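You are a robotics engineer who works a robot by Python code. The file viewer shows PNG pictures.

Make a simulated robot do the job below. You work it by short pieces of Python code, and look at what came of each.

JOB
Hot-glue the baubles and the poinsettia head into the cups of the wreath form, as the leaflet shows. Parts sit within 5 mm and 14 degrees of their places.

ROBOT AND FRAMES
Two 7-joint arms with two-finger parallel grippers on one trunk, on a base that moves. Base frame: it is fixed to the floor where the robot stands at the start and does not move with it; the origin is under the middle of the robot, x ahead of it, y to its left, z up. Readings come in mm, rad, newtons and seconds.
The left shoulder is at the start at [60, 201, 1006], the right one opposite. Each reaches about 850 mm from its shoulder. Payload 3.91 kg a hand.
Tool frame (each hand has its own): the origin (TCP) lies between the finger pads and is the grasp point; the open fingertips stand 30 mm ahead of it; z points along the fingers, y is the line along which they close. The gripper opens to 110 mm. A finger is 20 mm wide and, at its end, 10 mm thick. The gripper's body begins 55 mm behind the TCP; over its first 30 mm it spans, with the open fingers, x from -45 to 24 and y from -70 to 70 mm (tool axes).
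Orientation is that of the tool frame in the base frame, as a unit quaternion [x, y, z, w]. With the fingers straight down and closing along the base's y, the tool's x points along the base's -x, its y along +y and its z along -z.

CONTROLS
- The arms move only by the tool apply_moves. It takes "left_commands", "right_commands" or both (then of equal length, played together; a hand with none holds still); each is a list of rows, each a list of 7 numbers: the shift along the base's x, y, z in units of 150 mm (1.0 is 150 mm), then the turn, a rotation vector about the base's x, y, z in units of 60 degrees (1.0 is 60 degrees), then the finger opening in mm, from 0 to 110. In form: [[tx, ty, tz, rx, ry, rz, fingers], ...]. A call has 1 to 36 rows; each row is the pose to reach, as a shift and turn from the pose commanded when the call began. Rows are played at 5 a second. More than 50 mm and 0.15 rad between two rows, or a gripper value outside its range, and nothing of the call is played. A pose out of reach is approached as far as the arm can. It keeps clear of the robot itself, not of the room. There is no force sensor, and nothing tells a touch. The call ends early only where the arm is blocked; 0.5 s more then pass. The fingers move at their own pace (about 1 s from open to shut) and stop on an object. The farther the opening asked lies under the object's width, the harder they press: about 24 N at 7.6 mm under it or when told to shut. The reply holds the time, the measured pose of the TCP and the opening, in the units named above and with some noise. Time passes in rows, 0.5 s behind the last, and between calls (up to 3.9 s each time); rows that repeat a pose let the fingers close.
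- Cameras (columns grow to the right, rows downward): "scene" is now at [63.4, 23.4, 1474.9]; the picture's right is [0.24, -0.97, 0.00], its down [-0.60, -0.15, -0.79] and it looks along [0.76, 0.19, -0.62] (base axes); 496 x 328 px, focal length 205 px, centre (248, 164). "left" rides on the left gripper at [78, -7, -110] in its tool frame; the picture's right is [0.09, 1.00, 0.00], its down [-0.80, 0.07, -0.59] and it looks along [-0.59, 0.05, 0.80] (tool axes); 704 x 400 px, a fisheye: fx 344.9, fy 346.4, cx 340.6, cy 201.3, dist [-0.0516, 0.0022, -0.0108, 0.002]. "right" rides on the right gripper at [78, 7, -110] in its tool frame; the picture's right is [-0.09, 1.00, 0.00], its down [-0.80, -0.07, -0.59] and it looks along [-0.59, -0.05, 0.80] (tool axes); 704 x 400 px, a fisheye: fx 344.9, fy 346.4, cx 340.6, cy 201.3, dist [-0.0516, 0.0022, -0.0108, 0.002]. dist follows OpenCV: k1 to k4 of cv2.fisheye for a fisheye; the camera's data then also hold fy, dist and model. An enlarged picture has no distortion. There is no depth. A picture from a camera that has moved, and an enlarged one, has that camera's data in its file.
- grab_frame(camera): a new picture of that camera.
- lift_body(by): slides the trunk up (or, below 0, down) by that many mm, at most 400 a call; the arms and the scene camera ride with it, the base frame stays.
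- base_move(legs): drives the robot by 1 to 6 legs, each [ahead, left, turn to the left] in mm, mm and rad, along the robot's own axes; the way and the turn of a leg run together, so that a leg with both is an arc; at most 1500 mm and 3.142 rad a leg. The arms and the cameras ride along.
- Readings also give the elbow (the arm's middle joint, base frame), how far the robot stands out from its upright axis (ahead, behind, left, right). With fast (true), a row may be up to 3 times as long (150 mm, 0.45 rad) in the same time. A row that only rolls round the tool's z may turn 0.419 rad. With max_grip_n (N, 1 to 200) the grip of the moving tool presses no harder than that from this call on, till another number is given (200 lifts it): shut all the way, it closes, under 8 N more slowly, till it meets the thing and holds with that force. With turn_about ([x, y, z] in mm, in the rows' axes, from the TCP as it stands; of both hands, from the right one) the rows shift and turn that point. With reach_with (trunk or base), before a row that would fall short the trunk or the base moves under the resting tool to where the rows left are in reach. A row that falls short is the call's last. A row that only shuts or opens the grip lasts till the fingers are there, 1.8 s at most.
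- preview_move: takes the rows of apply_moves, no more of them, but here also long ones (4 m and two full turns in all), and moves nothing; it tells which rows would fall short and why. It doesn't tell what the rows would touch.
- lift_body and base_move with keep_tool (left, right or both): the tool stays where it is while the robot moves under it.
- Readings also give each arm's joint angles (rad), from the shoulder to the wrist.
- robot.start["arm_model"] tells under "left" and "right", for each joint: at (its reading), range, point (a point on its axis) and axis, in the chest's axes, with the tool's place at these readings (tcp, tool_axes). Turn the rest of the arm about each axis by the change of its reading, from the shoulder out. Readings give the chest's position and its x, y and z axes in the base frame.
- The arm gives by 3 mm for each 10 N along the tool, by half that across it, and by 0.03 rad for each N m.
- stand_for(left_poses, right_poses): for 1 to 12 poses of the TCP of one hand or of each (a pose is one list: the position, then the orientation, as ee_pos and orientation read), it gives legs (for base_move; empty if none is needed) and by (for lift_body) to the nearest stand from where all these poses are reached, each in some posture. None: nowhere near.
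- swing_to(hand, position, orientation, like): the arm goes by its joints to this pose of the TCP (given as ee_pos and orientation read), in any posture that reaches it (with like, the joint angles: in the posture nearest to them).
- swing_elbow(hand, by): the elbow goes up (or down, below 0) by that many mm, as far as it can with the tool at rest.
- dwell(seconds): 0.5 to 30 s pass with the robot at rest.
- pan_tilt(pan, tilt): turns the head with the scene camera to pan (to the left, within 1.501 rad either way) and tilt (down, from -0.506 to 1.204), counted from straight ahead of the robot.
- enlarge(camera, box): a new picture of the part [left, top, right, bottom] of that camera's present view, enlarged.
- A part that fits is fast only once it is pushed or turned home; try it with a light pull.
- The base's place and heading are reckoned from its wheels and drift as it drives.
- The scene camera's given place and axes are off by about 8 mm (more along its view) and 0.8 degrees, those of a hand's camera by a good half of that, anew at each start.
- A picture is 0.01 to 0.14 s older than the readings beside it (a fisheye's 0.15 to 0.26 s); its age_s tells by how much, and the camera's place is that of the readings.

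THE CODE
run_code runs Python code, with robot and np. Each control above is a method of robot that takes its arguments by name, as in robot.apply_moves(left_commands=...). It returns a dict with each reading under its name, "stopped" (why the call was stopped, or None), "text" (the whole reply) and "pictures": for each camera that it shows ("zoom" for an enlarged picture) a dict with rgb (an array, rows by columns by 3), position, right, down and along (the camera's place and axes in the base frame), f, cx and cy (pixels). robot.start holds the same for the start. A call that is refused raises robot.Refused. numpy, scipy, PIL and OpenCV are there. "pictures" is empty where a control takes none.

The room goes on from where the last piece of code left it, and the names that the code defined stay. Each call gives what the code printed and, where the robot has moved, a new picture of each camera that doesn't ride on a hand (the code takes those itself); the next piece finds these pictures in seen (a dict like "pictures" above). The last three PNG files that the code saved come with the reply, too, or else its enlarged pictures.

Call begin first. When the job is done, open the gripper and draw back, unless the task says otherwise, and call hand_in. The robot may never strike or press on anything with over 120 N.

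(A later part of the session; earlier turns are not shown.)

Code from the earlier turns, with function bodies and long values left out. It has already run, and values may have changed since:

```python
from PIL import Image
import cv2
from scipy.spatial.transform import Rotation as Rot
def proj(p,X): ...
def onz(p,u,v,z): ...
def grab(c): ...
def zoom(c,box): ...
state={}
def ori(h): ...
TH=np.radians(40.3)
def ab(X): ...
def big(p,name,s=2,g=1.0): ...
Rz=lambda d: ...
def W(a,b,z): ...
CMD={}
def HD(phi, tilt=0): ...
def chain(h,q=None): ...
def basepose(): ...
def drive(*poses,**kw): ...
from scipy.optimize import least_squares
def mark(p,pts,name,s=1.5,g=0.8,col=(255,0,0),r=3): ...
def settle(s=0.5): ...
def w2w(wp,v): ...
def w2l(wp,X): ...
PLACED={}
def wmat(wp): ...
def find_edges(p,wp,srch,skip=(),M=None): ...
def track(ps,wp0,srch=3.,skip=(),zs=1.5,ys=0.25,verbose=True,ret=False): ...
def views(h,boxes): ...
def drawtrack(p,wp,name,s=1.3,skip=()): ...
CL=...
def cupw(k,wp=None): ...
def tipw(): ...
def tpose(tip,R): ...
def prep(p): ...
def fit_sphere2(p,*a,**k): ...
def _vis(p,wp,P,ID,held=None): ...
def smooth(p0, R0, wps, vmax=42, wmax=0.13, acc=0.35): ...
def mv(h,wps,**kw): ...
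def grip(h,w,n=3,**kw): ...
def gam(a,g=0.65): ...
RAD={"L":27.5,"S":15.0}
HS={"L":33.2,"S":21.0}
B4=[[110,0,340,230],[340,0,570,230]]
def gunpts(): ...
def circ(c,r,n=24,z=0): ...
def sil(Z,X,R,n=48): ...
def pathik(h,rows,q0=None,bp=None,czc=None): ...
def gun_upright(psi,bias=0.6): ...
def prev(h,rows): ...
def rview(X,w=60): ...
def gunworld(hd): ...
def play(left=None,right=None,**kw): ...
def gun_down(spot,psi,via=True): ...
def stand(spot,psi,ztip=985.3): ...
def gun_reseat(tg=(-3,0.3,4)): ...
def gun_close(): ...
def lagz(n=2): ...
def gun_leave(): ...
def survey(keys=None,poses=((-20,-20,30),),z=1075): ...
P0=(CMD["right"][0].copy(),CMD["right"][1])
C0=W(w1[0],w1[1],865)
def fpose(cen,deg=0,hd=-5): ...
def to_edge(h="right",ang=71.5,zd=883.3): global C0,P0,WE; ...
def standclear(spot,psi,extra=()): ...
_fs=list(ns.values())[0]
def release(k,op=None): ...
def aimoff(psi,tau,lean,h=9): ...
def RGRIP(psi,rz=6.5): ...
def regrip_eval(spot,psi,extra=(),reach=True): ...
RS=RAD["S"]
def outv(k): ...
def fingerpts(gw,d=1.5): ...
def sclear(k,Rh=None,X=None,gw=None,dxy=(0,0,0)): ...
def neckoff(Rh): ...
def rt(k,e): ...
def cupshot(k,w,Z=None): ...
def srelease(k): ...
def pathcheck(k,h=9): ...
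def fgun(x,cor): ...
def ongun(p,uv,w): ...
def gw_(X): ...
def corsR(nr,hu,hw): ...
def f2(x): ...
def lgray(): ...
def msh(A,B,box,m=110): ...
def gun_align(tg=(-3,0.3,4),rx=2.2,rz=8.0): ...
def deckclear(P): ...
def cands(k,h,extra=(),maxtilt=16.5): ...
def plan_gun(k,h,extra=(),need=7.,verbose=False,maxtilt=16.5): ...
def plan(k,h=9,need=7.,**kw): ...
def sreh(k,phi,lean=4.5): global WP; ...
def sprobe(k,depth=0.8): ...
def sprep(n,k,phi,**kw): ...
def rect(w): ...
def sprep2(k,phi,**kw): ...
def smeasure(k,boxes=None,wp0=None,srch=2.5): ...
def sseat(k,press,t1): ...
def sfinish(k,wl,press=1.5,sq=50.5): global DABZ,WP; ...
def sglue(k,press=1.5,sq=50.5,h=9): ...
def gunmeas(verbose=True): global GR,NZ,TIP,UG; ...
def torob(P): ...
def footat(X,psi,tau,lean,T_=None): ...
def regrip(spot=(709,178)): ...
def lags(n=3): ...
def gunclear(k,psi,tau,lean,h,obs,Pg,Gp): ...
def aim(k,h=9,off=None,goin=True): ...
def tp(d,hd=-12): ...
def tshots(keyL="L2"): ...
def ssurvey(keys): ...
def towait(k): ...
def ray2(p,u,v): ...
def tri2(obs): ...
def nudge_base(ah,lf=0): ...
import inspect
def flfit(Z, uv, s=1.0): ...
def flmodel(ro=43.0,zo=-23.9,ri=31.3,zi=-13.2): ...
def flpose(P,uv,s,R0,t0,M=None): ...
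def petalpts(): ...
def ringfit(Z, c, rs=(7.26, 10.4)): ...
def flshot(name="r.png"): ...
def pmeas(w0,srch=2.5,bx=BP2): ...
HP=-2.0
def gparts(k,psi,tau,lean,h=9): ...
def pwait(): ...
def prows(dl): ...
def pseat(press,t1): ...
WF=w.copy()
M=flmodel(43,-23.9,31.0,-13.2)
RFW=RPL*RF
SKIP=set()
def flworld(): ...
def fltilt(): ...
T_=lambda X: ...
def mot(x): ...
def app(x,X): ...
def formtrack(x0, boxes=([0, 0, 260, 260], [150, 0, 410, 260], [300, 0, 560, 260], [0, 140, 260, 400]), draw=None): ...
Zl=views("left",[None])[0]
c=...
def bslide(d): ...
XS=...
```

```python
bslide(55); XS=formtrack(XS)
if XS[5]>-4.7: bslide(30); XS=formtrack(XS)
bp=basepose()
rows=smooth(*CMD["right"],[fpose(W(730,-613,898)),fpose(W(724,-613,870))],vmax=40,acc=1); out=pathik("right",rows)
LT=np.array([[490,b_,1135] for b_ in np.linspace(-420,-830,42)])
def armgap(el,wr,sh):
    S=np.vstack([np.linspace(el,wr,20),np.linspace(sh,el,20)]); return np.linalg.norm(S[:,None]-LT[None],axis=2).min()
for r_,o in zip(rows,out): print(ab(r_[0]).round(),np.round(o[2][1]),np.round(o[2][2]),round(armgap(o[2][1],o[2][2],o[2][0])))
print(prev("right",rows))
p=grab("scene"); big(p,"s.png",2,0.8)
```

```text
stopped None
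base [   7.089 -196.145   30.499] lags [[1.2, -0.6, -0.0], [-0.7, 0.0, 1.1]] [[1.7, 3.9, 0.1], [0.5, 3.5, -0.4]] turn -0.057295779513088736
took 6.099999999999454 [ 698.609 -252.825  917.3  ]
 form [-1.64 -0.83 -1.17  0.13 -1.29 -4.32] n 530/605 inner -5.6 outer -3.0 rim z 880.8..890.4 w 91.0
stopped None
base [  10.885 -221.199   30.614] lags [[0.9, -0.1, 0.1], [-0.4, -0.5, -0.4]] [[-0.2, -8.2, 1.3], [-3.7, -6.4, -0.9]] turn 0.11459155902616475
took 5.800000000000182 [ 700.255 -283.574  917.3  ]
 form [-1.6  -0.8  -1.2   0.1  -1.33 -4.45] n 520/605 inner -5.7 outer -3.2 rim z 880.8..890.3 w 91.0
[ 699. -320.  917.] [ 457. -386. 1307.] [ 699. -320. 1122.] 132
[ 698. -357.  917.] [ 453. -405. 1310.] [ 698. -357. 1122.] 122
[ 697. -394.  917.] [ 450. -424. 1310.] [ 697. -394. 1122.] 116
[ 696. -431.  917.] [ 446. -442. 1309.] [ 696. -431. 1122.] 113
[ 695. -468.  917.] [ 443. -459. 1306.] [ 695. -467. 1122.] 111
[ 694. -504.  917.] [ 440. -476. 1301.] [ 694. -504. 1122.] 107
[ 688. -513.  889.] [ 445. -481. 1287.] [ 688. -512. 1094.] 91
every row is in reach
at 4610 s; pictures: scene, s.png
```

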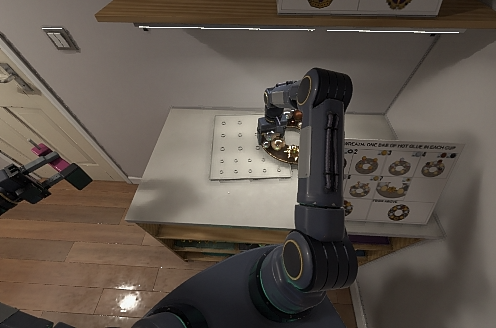

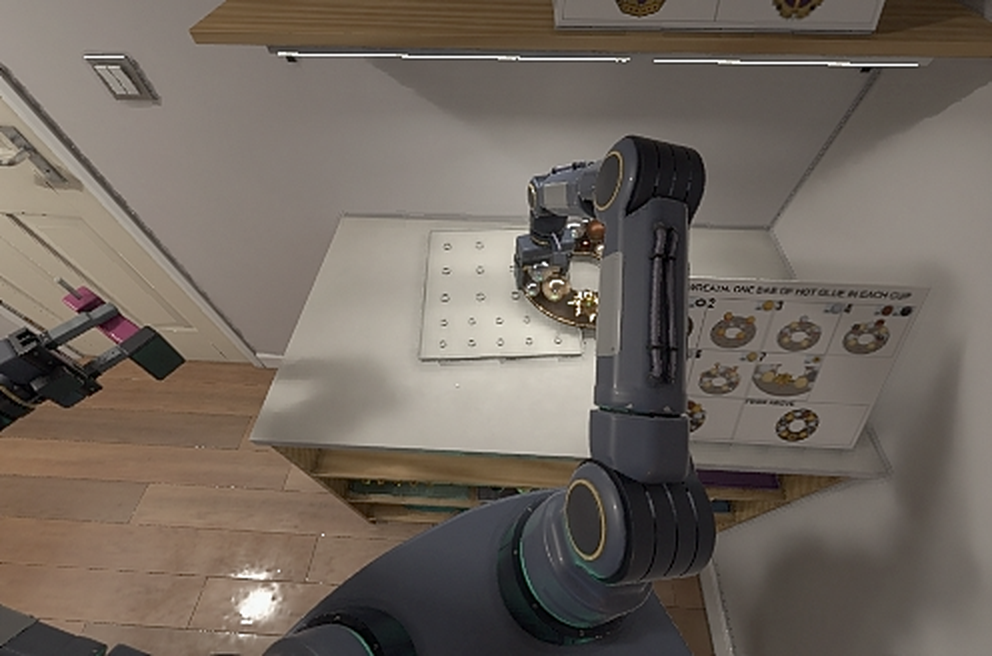

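```python
for nm,uv in dict(drop=(457,386),wall=(768,229),backleft=(343,214),frontleft=(251,441),frontright=(888,473),tray_fl=(419,358)).items(): print(nm,ab(onz(p,(uv[0]+.5)/2-.5,(uv[1]+.5)/2-.5,860)).round())
p0=robot.start["pictures"]["scene"]; big(p0,"s0.png",2,0.8); print(p0["position"],np.degrees(TH))
for i in range(3):
    c=CMD["right"][0]; mv("right",[(c+W(-1,-40,0),None)],vmax=7,acc=0.2); settle(); XS=formtrack(XS); print([v.round() for v in chain("right")])
    if XS[5]<-4.9: break
```

```text
drop [ 434. -124.  860.]
wall [ 954. -873.  860.]
backleft [922. 253. 860.]
frontleft [293. 232. 860.]
frontright [ 327. -891.  860.]
tray_fl [491. -37. 860.]
[  63.4   23.4 1474.9] 38.943
 form [-1.62 -0.8  -1.19  0.16 -1.31 -4.4 ] n 516/604 inner -5.7 outer -3.1 rim z 880.8..890.3 w 91.0
[array([ 166., -366., 1139.]), array([ 455., -389., 1311.]), array([ 696., -324., 1122.]), array([ 696., -323.,  917.])]
 form [-1.62 -0.87 -1.2   0.13 -1.31 -4.28] n 530/604 inner -5.6 outer -3.0 rim z 880.8..890.5 w 91.0
[array([ 165., -366., 1139.]), array([ 452., -410., 1313.]), array([ 695., -365., 1122.]), array([ 695., -364.,  917.])]
 form [-1.61 -0.91 -1.24  0.06 -1.43 -4.37] n 523/605 inner -5.6 outer -3.1 rim z 880.8..890.5 w 91.0
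[array([ 165., -366., 1139.]), array([ 448., -430., 1313.]), array([ 694., -405., 1123.]), array([ 694., -404.,  918.])]
at 4619 s; pictures: scene, s0.png
```

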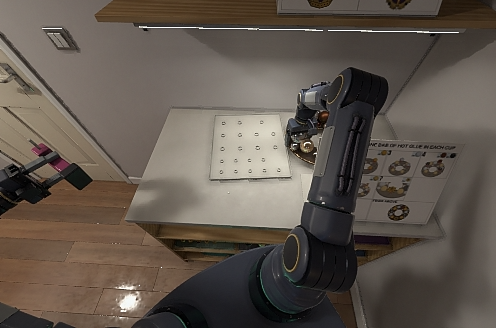

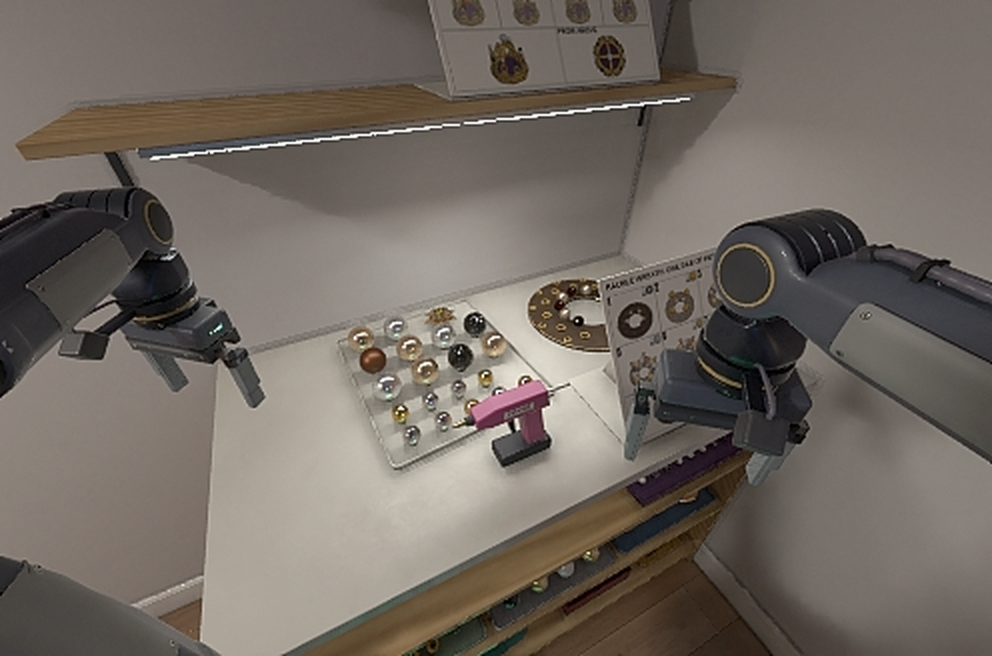

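```python
tgt=fpose(W(729,-611,898)); c0=CMD["right"][0].copy()
for f_ in (0.35,0.7,1.0):
    mv("right",[(c0+(tgt[0]-c0)*f_,None)],vmax=7,acc=0.2); settle(); XS=formtrack(XS); ch=chain("right"); print([v.round() for v in ch],round(armgap(ch[1],ch[2],ch[0])),lags(1)[1])
    if XS[5]<-4.9: break
big(grab("right"),"r.png",1.5,0.7)
Ps=grab("scene"); Zs=zoom("scene",[290,60,440,200]); big(Zs,"s.png",2,0.7)
```

```text
form [-1.61 -0.97 -1.22  0.03 -1.44 -4.38] n 544/611 inner -5.6 outer -3.1 rim z 880.7..890.5 w 91.0
[array([ 165., -366., 1139.]), array([ 444., -447., 1311.]), array([ 693., -441., 1122.]), array([ 693., -440.,  917.])] 113 [-1.6  1.  -1.1]
 form [-1.62 -0.94 -1.19  0.09 -1.36 -4.32] n 517/609 inner -5.6 outer -3.1 rim z 880.7..890.6 w 91.0
[array([ 165., -367., 1139.]), array([ 441., -465., 1308.]), array([ 691., -479., 1122.]), array([ 691., -478.,  917.])] 110 [-2.5  0.6 -0. ]
 form [-1.59 -0.82 -1.18  0.09 -1.3  -4.41] n 531/605 inner -5.7 outer -3.2 rim z 880.9..890.3 w 91.0
[array([ 165., -367., 1139.]), array([ 438., -479., 1304.]), array([ 690., -511., 1123.]), array([ 691., -510.,  918.])] 107 [-1.  -0.4  0.1]
at 4629 s; pictures: scene, r.png, s.png
```

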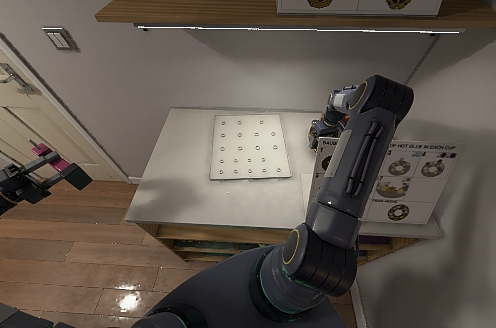

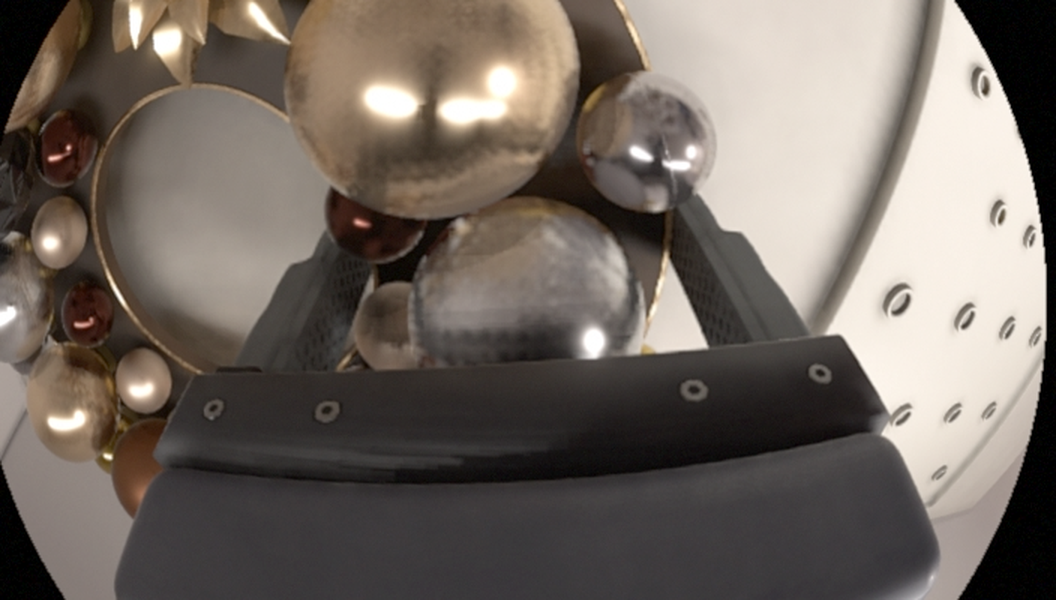

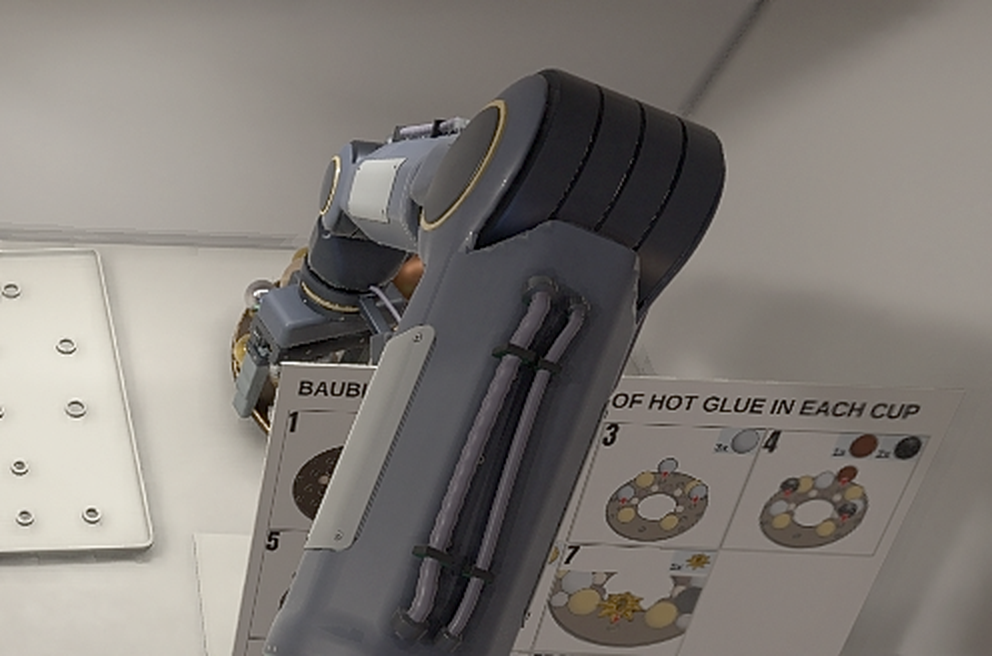

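```python
c=CMD["right"][0].copy()
for z in (901,897.5,895,893,891.5):
    mv("right",[(np.r_[c[:2],z],None)],vmax=1.5 if z>900 else 0.7,acc=0.3); settle(); XS=formtrack(XS); ch=chain("right"); print(z,lagz(2)[0].round(1),round(armgap(ch[1],ch[2],ch[0])))
    if lagz(1)[0]>2.5: break
big(grab("right"),"r.png",1.2,0.7)
```

```text
form [-1.56 -0.82 -1.2   0.03 -1.36 -4.6 ] n 526/608 inner -5.8 outer -3.4 rim z 864.6..873.8 w 91.0
901 -0.4 98
 form [-1.58 -0.85 -1.21  0.03 -1.39 -4.55] n 521/604 inner -5.8 outer -3.3 rim z 861.0..870.4 w 91.0
897.5 -0.6 97
 form [-1.58 -0.65 -1.22  0.04 -1.35 -4.52] n 512/602 inner -5.7 outer -3.3 rim z 858.8..867.7 w 91.0
895 0.4 96
 form [-1.59 -0.6  -1.22  0.05 -1.32 -4.48] n 518/602 inner -5.7 outer -3.2 rim z 856.8..865.7 w 91.0
893 2.2 95
 form [-1.55 -0.47 -1.24  0.02 -1.33 -4.53] n 512/596 inner -5.7 outer -3.3 rim z 855.5..864.0 w 91.0
891.5 1.8 94
at 4642 s; pictures: scene, r.png
```

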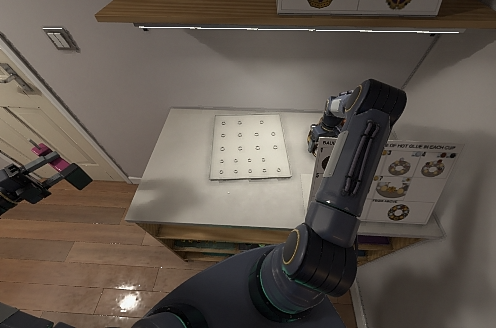

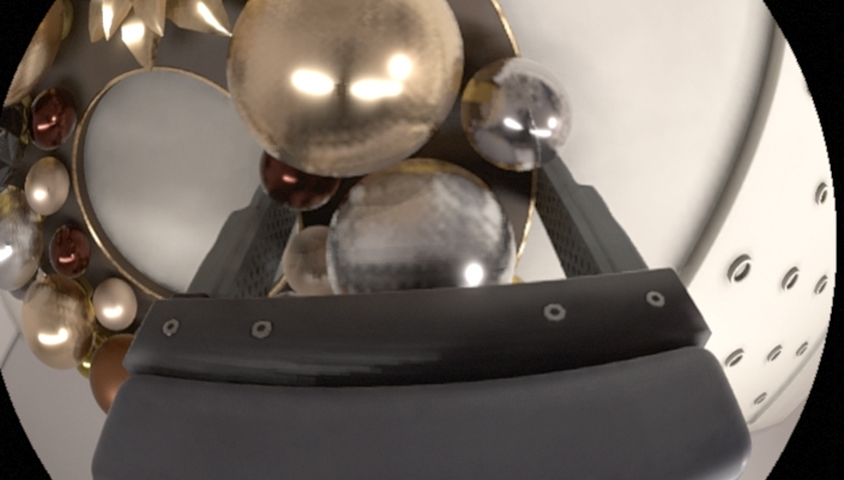

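```python
g=np.r_[P0[0][:2],864.]; u=(g-C0)*[1,1,0]; u/=np.linalg.norm(u); tg=np.cross([0,0,1],u)
print(np.degrees((ori("right")*CMD["right"][1].inv()).as_rotvec())@np.array([tg,u]).T)
c,Rh=CMD["right"]; piv=c+Rh.apply([0,0,26]); rows=[]
for f_ in np.linspace(0.2,1,5):
    Rr=Rot.from_rotvec(np.radians(1.0*f_)*tg+np.radians(0.3*f_)*u); rows.append((piv+Rr.apply(c-piv)-[0,0,0.3*f_],Rr*Rh))
play(right=rows); settle(); XS=formtrack(XS); print(lagz(3),np.degrees((ori("right")*CMD["right"][1].inv()).as_rotvec())@np.array([tg,u]).T)
for op in (85,88.5,92):
    grip("right",op,3); settle(); XS=formtrack(XS); print(op,lagz(2)[0])
big(grab("right"),"r.png",1.2,0.7)
```

```text
[0.914 0.241]
 form [-1.55 -0.27 -1.25  0.03 -1.3  -4.54] n 516/596 inner -5.8 outer -3.3 rim z 859.9..862.8 w 91.0
(np.float64(0.27098297607320393), [np.float64(0.20431630940652212), np.float64(0.30431630940654486), np.float64(0.30431630940654486)]) [ 0.126 -0.21 ]
 form [-1.56 -0.3  -1.25  0.04 -1.3  -4.5 ] n 514/596 inner -5.7 outer -3.3 rim z 859.9..862.8 w 91.0
85 0.20431630940652212
 form [-1.61 -0.13 -1.29  0.01 -1.3  -4.49] n 515/598 inner -5.7 outer -3.2 rim z 859.6..862.9 w 91.2
88.5 0.10431630940649939
 form [-0.93 -0.1  -1.4   0.17 -1.34 -7.1 ] n 519/620 inner -7.8 outer -6.4 rim z 859.4..860.5 w 92.4
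92 0.15431630940651075
at 4651 s; pictures: scene, r.png
```

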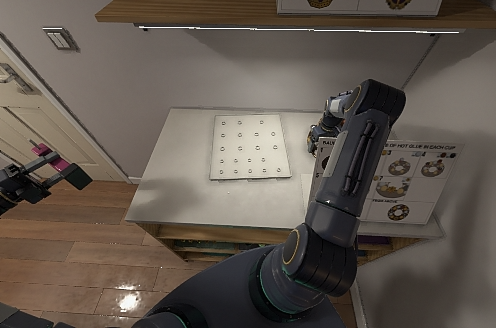

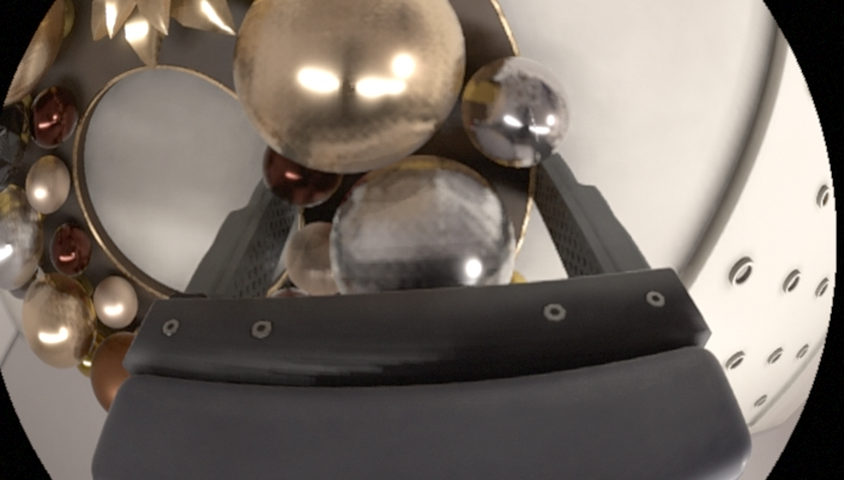

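```python
grip("right",103,4); c=CMD["right"][0].copy(); mv("right",[(c+[0,0,14],None)],vmax=3); mv("right",[(np.r_[c[:2],975],None)],vmax=10); mv("right",[(np.r_[c[:2],1010],HD(19))],vmax=15); settle()
w=track(views("right",B4),np.r_[729,-611,870.3,0],srch=6,skip=SKIP); w=track(views("right",B4),w,srch=3,skip=SKIP); WP=np.r_[w[:2],870.3,w[3]]
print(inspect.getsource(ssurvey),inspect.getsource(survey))
ch=chain("right"); print([v.round() for v in ch])
drawtrack(views("right",[None])[0],w,"r.png",1.5)
```

```text
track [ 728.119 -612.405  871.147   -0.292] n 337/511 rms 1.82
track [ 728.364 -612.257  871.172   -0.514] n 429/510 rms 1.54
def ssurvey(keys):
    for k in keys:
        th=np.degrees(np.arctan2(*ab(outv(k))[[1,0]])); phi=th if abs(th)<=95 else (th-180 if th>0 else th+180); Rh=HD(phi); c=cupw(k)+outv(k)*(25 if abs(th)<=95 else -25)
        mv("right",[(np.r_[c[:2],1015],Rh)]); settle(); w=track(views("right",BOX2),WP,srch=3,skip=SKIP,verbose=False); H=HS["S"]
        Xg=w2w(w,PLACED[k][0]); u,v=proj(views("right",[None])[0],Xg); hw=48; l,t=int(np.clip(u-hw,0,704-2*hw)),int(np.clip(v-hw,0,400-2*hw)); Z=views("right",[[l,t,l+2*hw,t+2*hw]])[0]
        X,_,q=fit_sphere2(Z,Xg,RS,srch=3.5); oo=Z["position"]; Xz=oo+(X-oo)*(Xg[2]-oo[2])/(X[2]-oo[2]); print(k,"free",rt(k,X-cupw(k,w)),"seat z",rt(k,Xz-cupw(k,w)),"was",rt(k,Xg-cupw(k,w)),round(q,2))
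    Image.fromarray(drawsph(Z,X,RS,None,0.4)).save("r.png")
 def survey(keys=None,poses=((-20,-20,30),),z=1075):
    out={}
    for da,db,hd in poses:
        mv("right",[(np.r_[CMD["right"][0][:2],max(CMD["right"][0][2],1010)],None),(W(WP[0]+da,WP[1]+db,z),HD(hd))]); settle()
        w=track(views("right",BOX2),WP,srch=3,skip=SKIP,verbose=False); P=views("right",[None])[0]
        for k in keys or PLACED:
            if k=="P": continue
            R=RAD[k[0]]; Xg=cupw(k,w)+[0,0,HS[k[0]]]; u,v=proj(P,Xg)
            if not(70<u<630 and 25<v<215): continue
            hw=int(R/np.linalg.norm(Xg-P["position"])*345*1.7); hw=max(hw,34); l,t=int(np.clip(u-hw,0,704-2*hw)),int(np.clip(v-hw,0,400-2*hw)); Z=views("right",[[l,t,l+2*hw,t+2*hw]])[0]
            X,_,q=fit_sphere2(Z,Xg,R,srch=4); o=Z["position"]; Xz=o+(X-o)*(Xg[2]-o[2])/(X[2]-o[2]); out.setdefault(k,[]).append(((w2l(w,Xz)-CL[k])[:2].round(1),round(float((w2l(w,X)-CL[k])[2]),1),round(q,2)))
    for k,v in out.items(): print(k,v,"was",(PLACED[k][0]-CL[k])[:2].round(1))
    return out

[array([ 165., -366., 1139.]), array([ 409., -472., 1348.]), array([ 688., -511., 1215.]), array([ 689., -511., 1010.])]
at 4658 s; pictures: scene, r.png
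```

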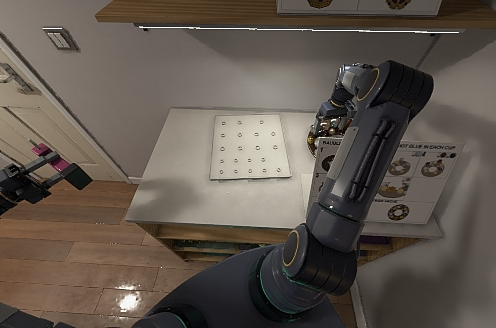

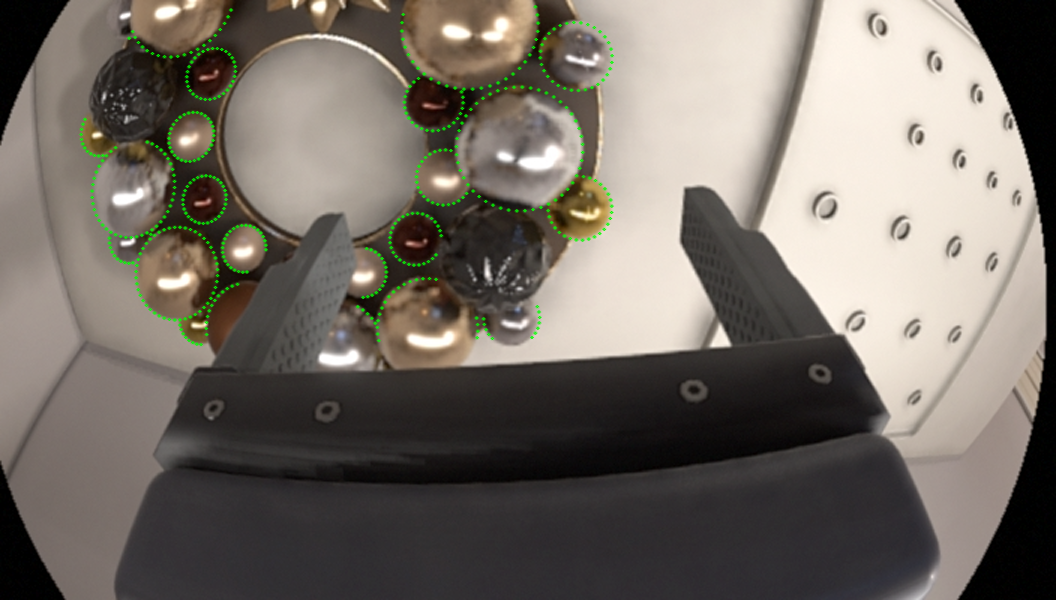

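```python
res={}; ims=[]
for (a_,b_,z_,hd,tl) in [(675,-600,1020,0,-14),(715,-590,1020,0,6),(700,-540,1020,-35,0)]:
    rows=smooth(*CMD["right"],[(W(a_,b_,z_),HD(hd,tl))],vmax=15,wmax=0.06); t=prev("right",rows); assert t.startswith("every"),t
    o=pathik("right",rows)[-1]; assert armgap(o[2][1],o[2][2],o[2][0])>100 and o[2][2][2]<1235
    play(right=[(p,r,110) for p,r in rows]); settle()
    w=track(views("right",B4),WP,srch=4,skip=SKIP); P=views("right",[None])[0]; ims.append(P)
    Rw,tw=wmat(w)
    for k in PLACED:
        if k=="P": continue
        R=RAD[k[0]]; Xg=w2w(w,PLACED[k][0]); u,v=proj(P,Xg)
        if not(70<u<630 and 25<v<215): continue
        vis=_vis(P,w,np.array([w2l(w,x_) for x_ in sil(P,Xg,R,24)]),np.full(24,100+9+list(PLACED).index(k))).mean()
        if vis<0.5: continue
        hw=max(34,int(R/np.linalg.norm(Xg-P["position"])*345*1.7)); l,t=int(np.clip(u-hw,0,704-2*hw)),int(np.clip(v-hw,0,400-2*hw)); Z=views("right",[[l,t,l+2*hw,t+2*hw]])[0]
        X,_,q=fit_sphere2(Z,Xg,R,srch=3); o=Z["position"]; Xz=o+(X-o)*(Xg[2]-o[2])/(X[2]-o[2])
        if q>0.45: res.setdefault(k,[]).append(((w2l(w,Xz)-CL[k])[:2].round(1).tolist(),round(float((w2l(w,X)-CL[k])[2]-HS[k[0]]),1),round(float(q),2)))
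    if tl==-14:
        Rf=Rz(w[3]-WF[3])*RFW; Tf=cupw("P",w)+[0,0,HP+42.4]; ZF=rview(Tf-[0,0,20],150); mark(ZF,[Tf+Rf.apply(v) for v in M.values()],"f.png",1.0,0.6,r=3)
for k in sorted(PLACED):
    if k!="P": print(k,res.get(k),"was",(PLACED[k][0]-CL[k])[:2].round(1))
Image.fromarray(np.vstack([gam(P["rgb"],0.75)[:280] for P in ims])).resize((1056,1260)).save("r.png")
```

```text
track [ 727.612 -612.009  871.139   -0.331] n 241/330 rms 1.53
Traceback (most recent call last):
  File "code376", line 16, in <module>
    X,_,q=fit_sphere2(Z,Xg,R,srch=3); o=Z["position"]; Xz=o+(X-o)*(Xg[2]-o[2])/(X[2]-o[2])
          ~~~~~~~~~~~^^^^^^^^^^^^^^^
  File "code73", line 8, in fit_sphere2
    def fit_sphere2(p,*a,**k): return _fs(prep(p),*a,**k)
                                      ~~~^^^^^^^^^^^^^^^^
KeyError: 0
at 4661 s; pictures: scene, 6601_zoom.png, 6602_zoom.png, 6604_zoom.png
```

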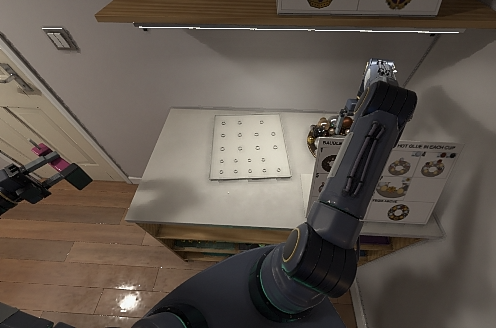

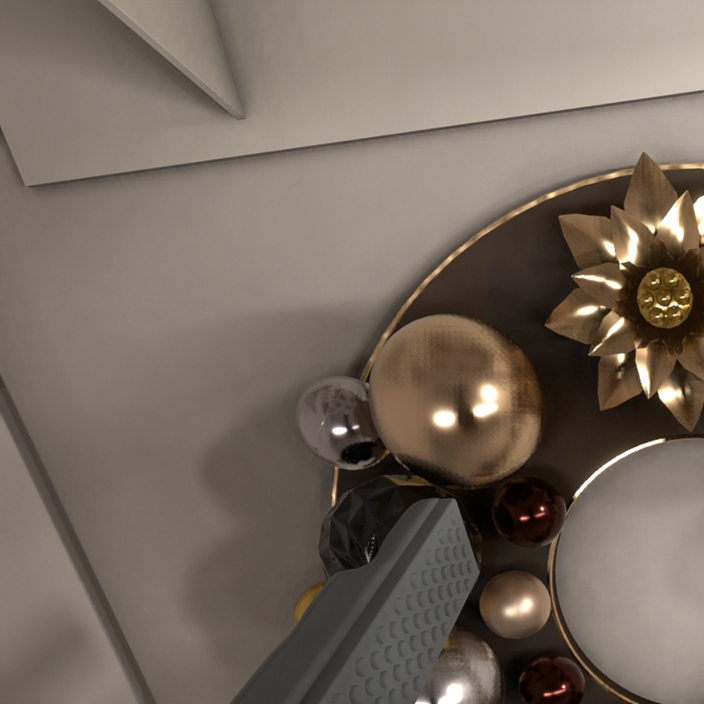

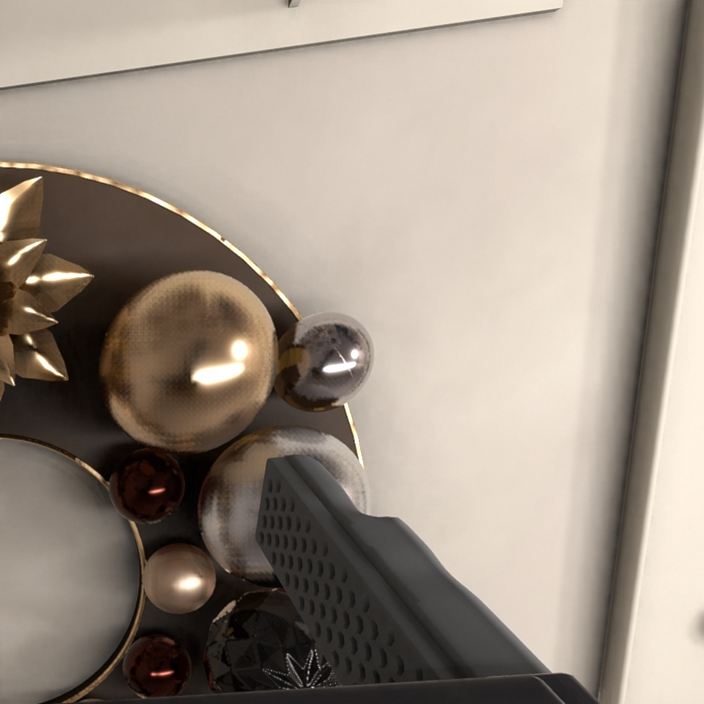

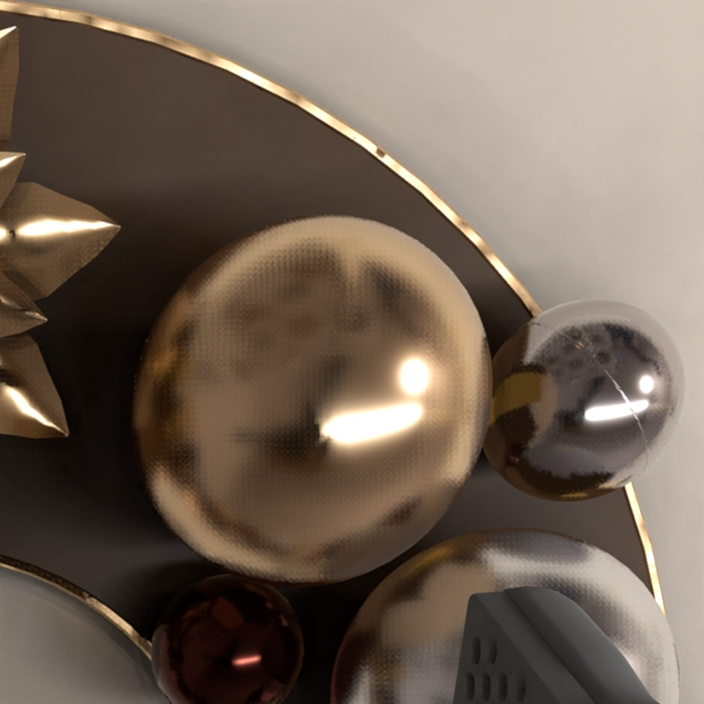

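```python
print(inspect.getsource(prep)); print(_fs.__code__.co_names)
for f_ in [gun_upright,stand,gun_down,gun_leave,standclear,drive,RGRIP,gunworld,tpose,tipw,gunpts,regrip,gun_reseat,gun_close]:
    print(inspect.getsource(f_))
Image.new("RGB",(8,8)).save("r.png")
```

```text
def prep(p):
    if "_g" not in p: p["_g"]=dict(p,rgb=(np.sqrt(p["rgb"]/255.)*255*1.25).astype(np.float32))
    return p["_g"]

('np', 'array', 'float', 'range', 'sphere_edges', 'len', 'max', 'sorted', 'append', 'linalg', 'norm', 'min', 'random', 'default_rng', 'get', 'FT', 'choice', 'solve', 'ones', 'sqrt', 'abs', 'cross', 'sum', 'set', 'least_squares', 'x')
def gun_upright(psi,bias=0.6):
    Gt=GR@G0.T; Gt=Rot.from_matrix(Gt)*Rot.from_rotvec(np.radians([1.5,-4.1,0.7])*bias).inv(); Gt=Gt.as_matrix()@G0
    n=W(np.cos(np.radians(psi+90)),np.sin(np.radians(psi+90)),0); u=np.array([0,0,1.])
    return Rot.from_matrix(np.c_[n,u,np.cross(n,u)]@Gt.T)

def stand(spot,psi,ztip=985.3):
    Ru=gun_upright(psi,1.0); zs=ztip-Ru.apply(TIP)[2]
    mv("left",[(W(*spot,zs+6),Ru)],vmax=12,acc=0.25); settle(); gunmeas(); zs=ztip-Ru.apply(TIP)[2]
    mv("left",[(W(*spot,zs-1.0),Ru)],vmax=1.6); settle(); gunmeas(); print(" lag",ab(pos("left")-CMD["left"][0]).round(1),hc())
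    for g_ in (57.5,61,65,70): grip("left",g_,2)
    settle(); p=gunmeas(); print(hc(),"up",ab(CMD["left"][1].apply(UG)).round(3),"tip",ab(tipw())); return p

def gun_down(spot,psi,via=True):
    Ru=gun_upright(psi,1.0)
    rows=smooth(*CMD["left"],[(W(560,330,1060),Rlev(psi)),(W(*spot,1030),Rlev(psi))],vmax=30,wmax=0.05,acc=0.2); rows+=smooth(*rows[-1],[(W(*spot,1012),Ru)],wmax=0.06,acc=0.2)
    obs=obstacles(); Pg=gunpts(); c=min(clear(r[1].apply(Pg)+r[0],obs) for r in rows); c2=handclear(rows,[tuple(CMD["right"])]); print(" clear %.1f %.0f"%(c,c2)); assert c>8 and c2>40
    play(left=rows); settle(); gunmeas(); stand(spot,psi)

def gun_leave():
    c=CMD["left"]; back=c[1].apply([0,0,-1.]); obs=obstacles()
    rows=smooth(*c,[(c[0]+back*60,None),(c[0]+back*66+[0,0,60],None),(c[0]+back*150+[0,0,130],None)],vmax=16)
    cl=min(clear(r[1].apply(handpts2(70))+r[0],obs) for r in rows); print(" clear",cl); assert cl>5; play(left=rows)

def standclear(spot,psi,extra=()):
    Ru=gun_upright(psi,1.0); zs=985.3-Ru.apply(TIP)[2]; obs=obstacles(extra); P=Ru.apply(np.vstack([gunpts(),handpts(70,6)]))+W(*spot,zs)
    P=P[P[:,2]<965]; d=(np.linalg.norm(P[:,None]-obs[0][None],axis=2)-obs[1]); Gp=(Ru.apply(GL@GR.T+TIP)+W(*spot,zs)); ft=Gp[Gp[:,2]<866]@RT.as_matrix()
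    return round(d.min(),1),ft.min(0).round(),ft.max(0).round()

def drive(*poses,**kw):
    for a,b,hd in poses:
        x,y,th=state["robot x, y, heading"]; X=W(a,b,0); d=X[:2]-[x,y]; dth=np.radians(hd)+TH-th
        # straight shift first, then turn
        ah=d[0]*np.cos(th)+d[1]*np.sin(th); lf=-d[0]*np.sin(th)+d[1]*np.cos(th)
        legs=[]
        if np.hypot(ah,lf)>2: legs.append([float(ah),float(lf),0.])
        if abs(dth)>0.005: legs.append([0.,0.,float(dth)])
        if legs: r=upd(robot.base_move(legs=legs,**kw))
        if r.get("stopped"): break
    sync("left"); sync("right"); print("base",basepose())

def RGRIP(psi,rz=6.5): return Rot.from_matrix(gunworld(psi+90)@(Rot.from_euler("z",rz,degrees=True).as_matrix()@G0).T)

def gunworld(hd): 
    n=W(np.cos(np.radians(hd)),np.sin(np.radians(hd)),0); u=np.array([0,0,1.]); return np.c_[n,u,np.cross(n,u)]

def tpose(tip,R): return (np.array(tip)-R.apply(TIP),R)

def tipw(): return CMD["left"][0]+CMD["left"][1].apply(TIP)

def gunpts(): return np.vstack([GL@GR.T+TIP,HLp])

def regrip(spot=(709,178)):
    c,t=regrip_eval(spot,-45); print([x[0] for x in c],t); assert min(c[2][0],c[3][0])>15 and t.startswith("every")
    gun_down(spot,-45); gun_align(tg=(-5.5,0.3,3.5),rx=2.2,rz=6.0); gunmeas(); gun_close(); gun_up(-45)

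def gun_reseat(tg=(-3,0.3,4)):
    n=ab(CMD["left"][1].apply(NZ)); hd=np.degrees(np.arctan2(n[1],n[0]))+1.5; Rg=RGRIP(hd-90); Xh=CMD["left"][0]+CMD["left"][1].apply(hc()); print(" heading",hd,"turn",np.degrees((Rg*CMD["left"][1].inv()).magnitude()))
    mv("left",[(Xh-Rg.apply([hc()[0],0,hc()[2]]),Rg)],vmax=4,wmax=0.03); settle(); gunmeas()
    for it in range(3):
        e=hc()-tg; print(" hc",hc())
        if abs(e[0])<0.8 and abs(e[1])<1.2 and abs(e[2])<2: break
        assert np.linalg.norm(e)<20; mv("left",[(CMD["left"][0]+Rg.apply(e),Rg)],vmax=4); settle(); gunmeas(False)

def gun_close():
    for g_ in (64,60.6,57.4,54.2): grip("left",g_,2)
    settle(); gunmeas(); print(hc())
at 4661 s; pictures: r.png
```

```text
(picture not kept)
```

```python
import linecache,re
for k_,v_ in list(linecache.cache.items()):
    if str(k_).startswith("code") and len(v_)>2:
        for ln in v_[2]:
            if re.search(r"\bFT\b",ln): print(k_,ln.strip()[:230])
Image.new("RGB",(8,8)).save("r.png")
```

```text
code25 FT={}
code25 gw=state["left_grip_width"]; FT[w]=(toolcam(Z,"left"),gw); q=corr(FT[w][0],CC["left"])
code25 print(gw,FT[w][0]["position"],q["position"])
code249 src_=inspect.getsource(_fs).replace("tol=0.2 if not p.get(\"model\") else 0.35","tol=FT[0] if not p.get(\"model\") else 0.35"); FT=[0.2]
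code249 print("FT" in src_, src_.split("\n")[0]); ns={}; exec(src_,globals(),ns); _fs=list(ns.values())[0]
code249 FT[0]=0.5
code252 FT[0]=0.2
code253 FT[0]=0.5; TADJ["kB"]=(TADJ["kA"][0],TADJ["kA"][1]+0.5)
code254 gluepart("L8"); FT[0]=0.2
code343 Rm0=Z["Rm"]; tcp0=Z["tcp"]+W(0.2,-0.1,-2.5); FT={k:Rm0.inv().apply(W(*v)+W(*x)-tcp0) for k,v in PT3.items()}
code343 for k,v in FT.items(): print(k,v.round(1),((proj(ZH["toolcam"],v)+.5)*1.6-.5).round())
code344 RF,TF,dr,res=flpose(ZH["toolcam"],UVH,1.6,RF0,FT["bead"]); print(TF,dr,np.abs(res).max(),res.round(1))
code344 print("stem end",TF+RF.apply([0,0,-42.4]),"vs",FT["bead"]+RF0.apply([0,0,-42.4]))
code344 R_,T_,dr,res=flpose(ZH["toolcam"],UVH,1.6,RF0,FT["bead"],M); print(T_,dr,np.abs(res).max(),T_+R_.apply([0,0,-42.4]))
at 4661 s; pictures: r.png
```

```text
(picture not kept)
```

```python
FT=[0.2]
import ast,dis,types
assigned=set()
for k_,v_ in list(linecache.cache.items()):
    m_=re.fullmatch(r"code(\d+)",str(k_))
    if m_ and int(m_.group(1))>=334 and len(v_)>2:
        co=compile("".join(v_[2]),"x","exec"); assigned|={i.argval for i in dis.get_instructions(co) if i.opname in("STORE_NAME","STORE_GLOBAL")}
def gl_(co):
    s={i.argval for i in dis.get_instructions(co) if i.opname=="LOAD_GLOBAL"}
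    for c_ in co.co_consts:
        if isinstance(c_,types.CodeType): s|=gl_(c_)
    return s
seen_=set(); todo=["gun_upright","stand","gun_leave","standclear","drive","gunmeas","hc","play","mv","track","views","fit_sphere2","pathik","nudge_base","deckclear","handclear","torob","handpts2","lviews","sil","drawtrack"]
while todo:
    n_=todo.pop()
    if n_ in seen_: continue
    seen_.add(n_); f_=globals().get(n_)
    if isinstance(f_,types.FunctionType) and f_.__globals__ is globals(): todo+=list(gl_(f_.__code__))
print("clash:",sorted(assigned&seen_))
res={}; ims=[]
for (a_,b_,z_,hd,tl) in [(675,-600,1020,0,-14),(715,-590,1020,0,6),(700,-540,1020,-35,0)]:
    rows=smooth(*CMD["right"],[(W(a_,b_,z_),HD(hd,tl))],vmax=15,wmax=0.06); t=prev("right",rows); assert t.startswith("every"),t
    o=pathik("right",rows)[-1]; assert armgap(o[2][1],o[2][2],o[2][0])>100 and o[2][2][2]<1235
    play(right=[(p,r,110) for p,r in rows]); settle()
    w=track(views("right",B4),WP,srch=4,skip=SKIP); P=views("right",[None])[0]; ims.append(P)
    for k in PLACED:
        if k=="P": continue
        R=RAD[k[0]]; Xg=w2w(w,PLACED[k][0]); u,v=proj(P,Xg)
        if not(70<u<630 and 25<v<215): continue
        vis=_vis(P,w,np.array([w2l(w,x_) for x_ in sil(P,Xg,R,24)]),np.full(24,100+9+list(PLACED).index(k))).mean()
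        if vis<0.5: continue
        hw=max(34,int(R/np.linalg.norm(Xg-P["position"])*345*1.7)); l,t=int(np.clip(u-hw,0,704-2*hw)),int(np.clip(v-hw,0,400-2*hw)); Z=views("right",[[l,t,l+2*hw,t+2*hw]])[0]
        X,_,q=fit_sphere2(Z,Xg,R,srch=3); o=Z["position"]; Xz=o+(X-o)*(Xg[2]-o[2])/(X[2]-o[2])
        if q>0.45: res.setdefault(k,[]).append(((w2l(w,Xz)-CL[k])[:2].round(1).tolist(),round(float((w2l(w,X)-CL[k])[2]-HS[k[0]]),1),round(float(q),2)))
    if tl==-14:
        Rf=Rz(w[3]-WF[3])*RFW; Tf=cupw("P",w)+[0,0,HP+42.4]; ZF=rview(Tf-[0,0,20],150); mark(ZF,[Tf+Rf.apply(v) for v in M.values()],"f.png",1.0,0.6,r=3)
for k in sorted(PLACED):
    if k!="P": print(k,res.get(k),"was",(PLACED[k][0]-CL[k])[:2].round(1))
Image.fromarray(np.vstack([gam(P["rgb"],0.75)[:280] for P in ims])).resize((1056,1260)).save("r.png")
```

```text
clash: ['FT', 'WP', 'ZT', 'bp']
track [ 727.555 -612.105  871.017   -0.357] n 245/330 rms 1.63
track [ 727.264 -611.617  870.404   -0.501] n 552/640 rms 1.61
track [ 728.146 -611.376  870.976   -0.601] n 328/409 rms 1.51
L0 [([-0.3, -0.7], 0.2, 0.83), ([-0.2, -0.8], -0.0, 0.92)] was [-0.5 -0.8]
L1 [([0.3, -0.1], 0.8, 0.82), ([0.2, -0.1], 0.6, 0.98), ([0.3, 0.1], 0.4, 0.91)] was [ 0.3 -0. ]
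L2 [([-0.2, -0.6], -5.6, 0.63), ([0.0, -0.1], -6.4, 0.72)] was [-0.1 -0.1]
L3 [([1.2, 1.2], 0.9, 0.97), ([1.2, 1.1], -0.3, 0.77)] was [1.2 1.4]
L4 [([-0.2, 0.4], 1.1, 0.97)] was [-0.2  0.6]
L5 [([-0.0, 0.7], 1.1, 0.97)] was [0.2 0.4]
L6 [([0.5, 1.3], -0.4, 0.72)] was [0.5 0.7]
L7 [([-1.0, 0.8], 0.1, 0.77)] was [-1.   0.4]
L8 [([-0.1, 0.8], -4.3, 0.67)] was [-0.2  0.4]
L9 [([-0.3, -0.7], -2.8, 0.74), ([0.1, -0.1], 1.2, 0.78)] was [-0.4 -0.3]
S0 [([-1.5, 2.0], 1.7, 0.96)] was [-1.5  1.6]
S1 [([-0.1, 1.9], 0.4, 0.81), ([-0.3, 1.7], 0.4, 0.97)] was [-0.3  1.7]
S2 None was [1.3 2.1]
S3 None was [1.4 1.1]
S4 None was [ 2.  -0.3]
S5 None was [ 1.5 -1. ]
S6 None was [ 1.2 -2.2]
S7 [([0.5, -1.5], 1.3, 0.9)] was [ 0.2 -1.8]
S8 [([-1.5, -1.1], -0.4, 0.81)] was [-1.3 -0.5]
at 4668 s; pictures: scene, f.png, r.png
```

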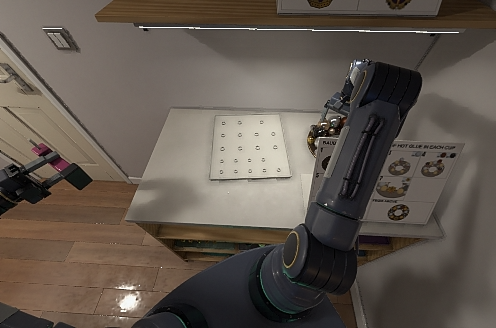

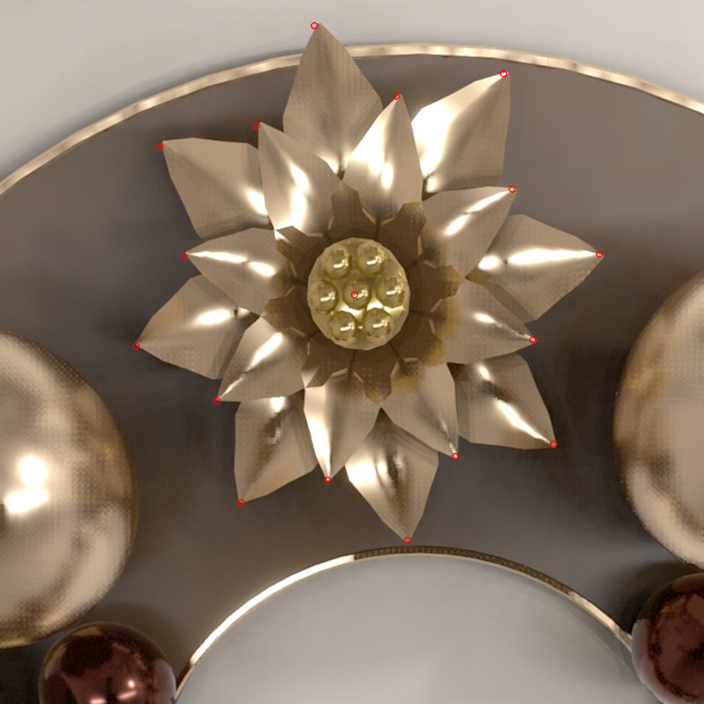

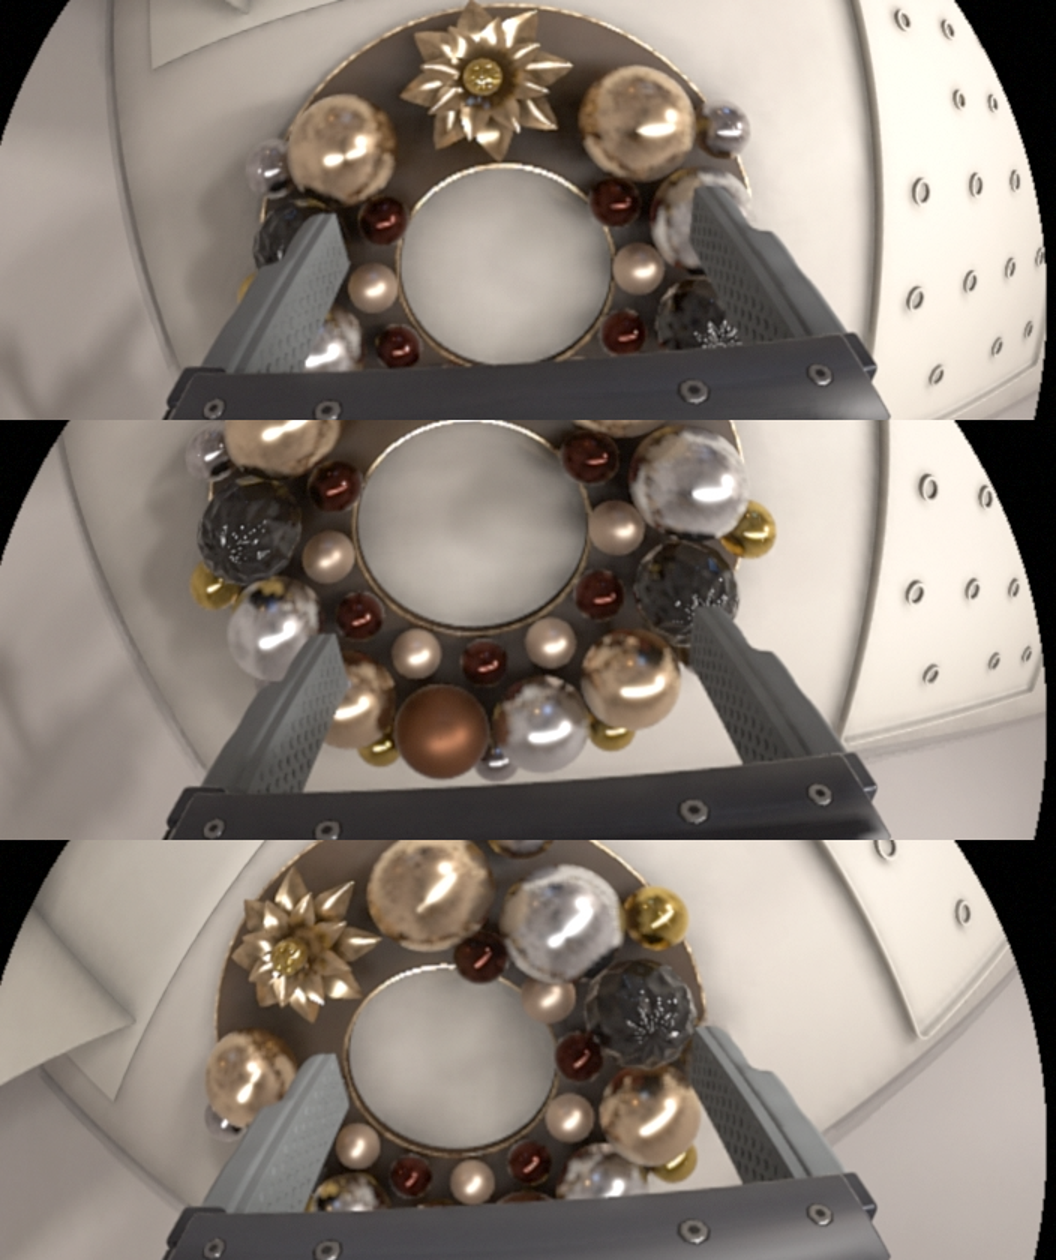

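```python
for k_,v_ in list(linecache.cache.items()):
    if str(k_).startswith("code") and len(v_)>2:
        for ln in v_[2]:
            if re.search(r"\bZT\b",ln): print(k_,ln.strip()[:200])
rows=smooth(*CMD["right"],[(W(745,-585,1025),HD(0,8))],vmax=15,wmax=0.06); t=prev("right",rows); assert t.startswith("every"),t
o=pathik("right",rows)[-1]; print(o[2][2]); assert armgap(o[2][1],o[2][2],o[2][0])>100 and o[2][2][2]<1235
play(right=[(p,r,110) for p,r in rows]); settle()
w=track(views("right",B4),WP,srch=4,skip=SKIP); out=[]
for k in ("S2","S3","S4","S5","S6"):
    Xg=w2w(w,PLACED[k][0]); Zk=rview(Xg,60); out.append(mark(Zk,sil(Zk,Xg,RS,28),None,0.5,0.65,r=1))
Image.fromarray(np.hstack(out)).save("r.png")
```

```text
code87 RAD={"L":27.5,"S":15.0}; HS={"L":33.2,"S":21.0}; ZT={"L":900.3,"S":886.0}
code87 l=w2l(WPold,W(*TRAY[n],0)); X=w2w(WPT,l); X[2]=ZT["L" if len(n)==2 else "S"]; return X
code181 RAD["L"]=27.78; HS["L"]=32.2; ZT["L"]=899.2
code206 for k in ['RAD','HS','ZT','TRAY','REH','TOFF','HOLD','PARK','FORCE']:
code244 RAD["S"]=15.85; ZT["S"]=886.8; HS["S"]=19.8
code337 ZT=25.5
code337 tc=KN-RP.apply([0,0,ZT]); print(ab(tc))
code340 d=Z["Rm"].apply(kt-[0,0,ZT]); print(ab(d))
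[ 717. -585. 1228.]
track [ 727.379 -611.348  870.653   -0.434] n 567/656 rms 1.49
at 4671 s; pictures: scene, r.png
```

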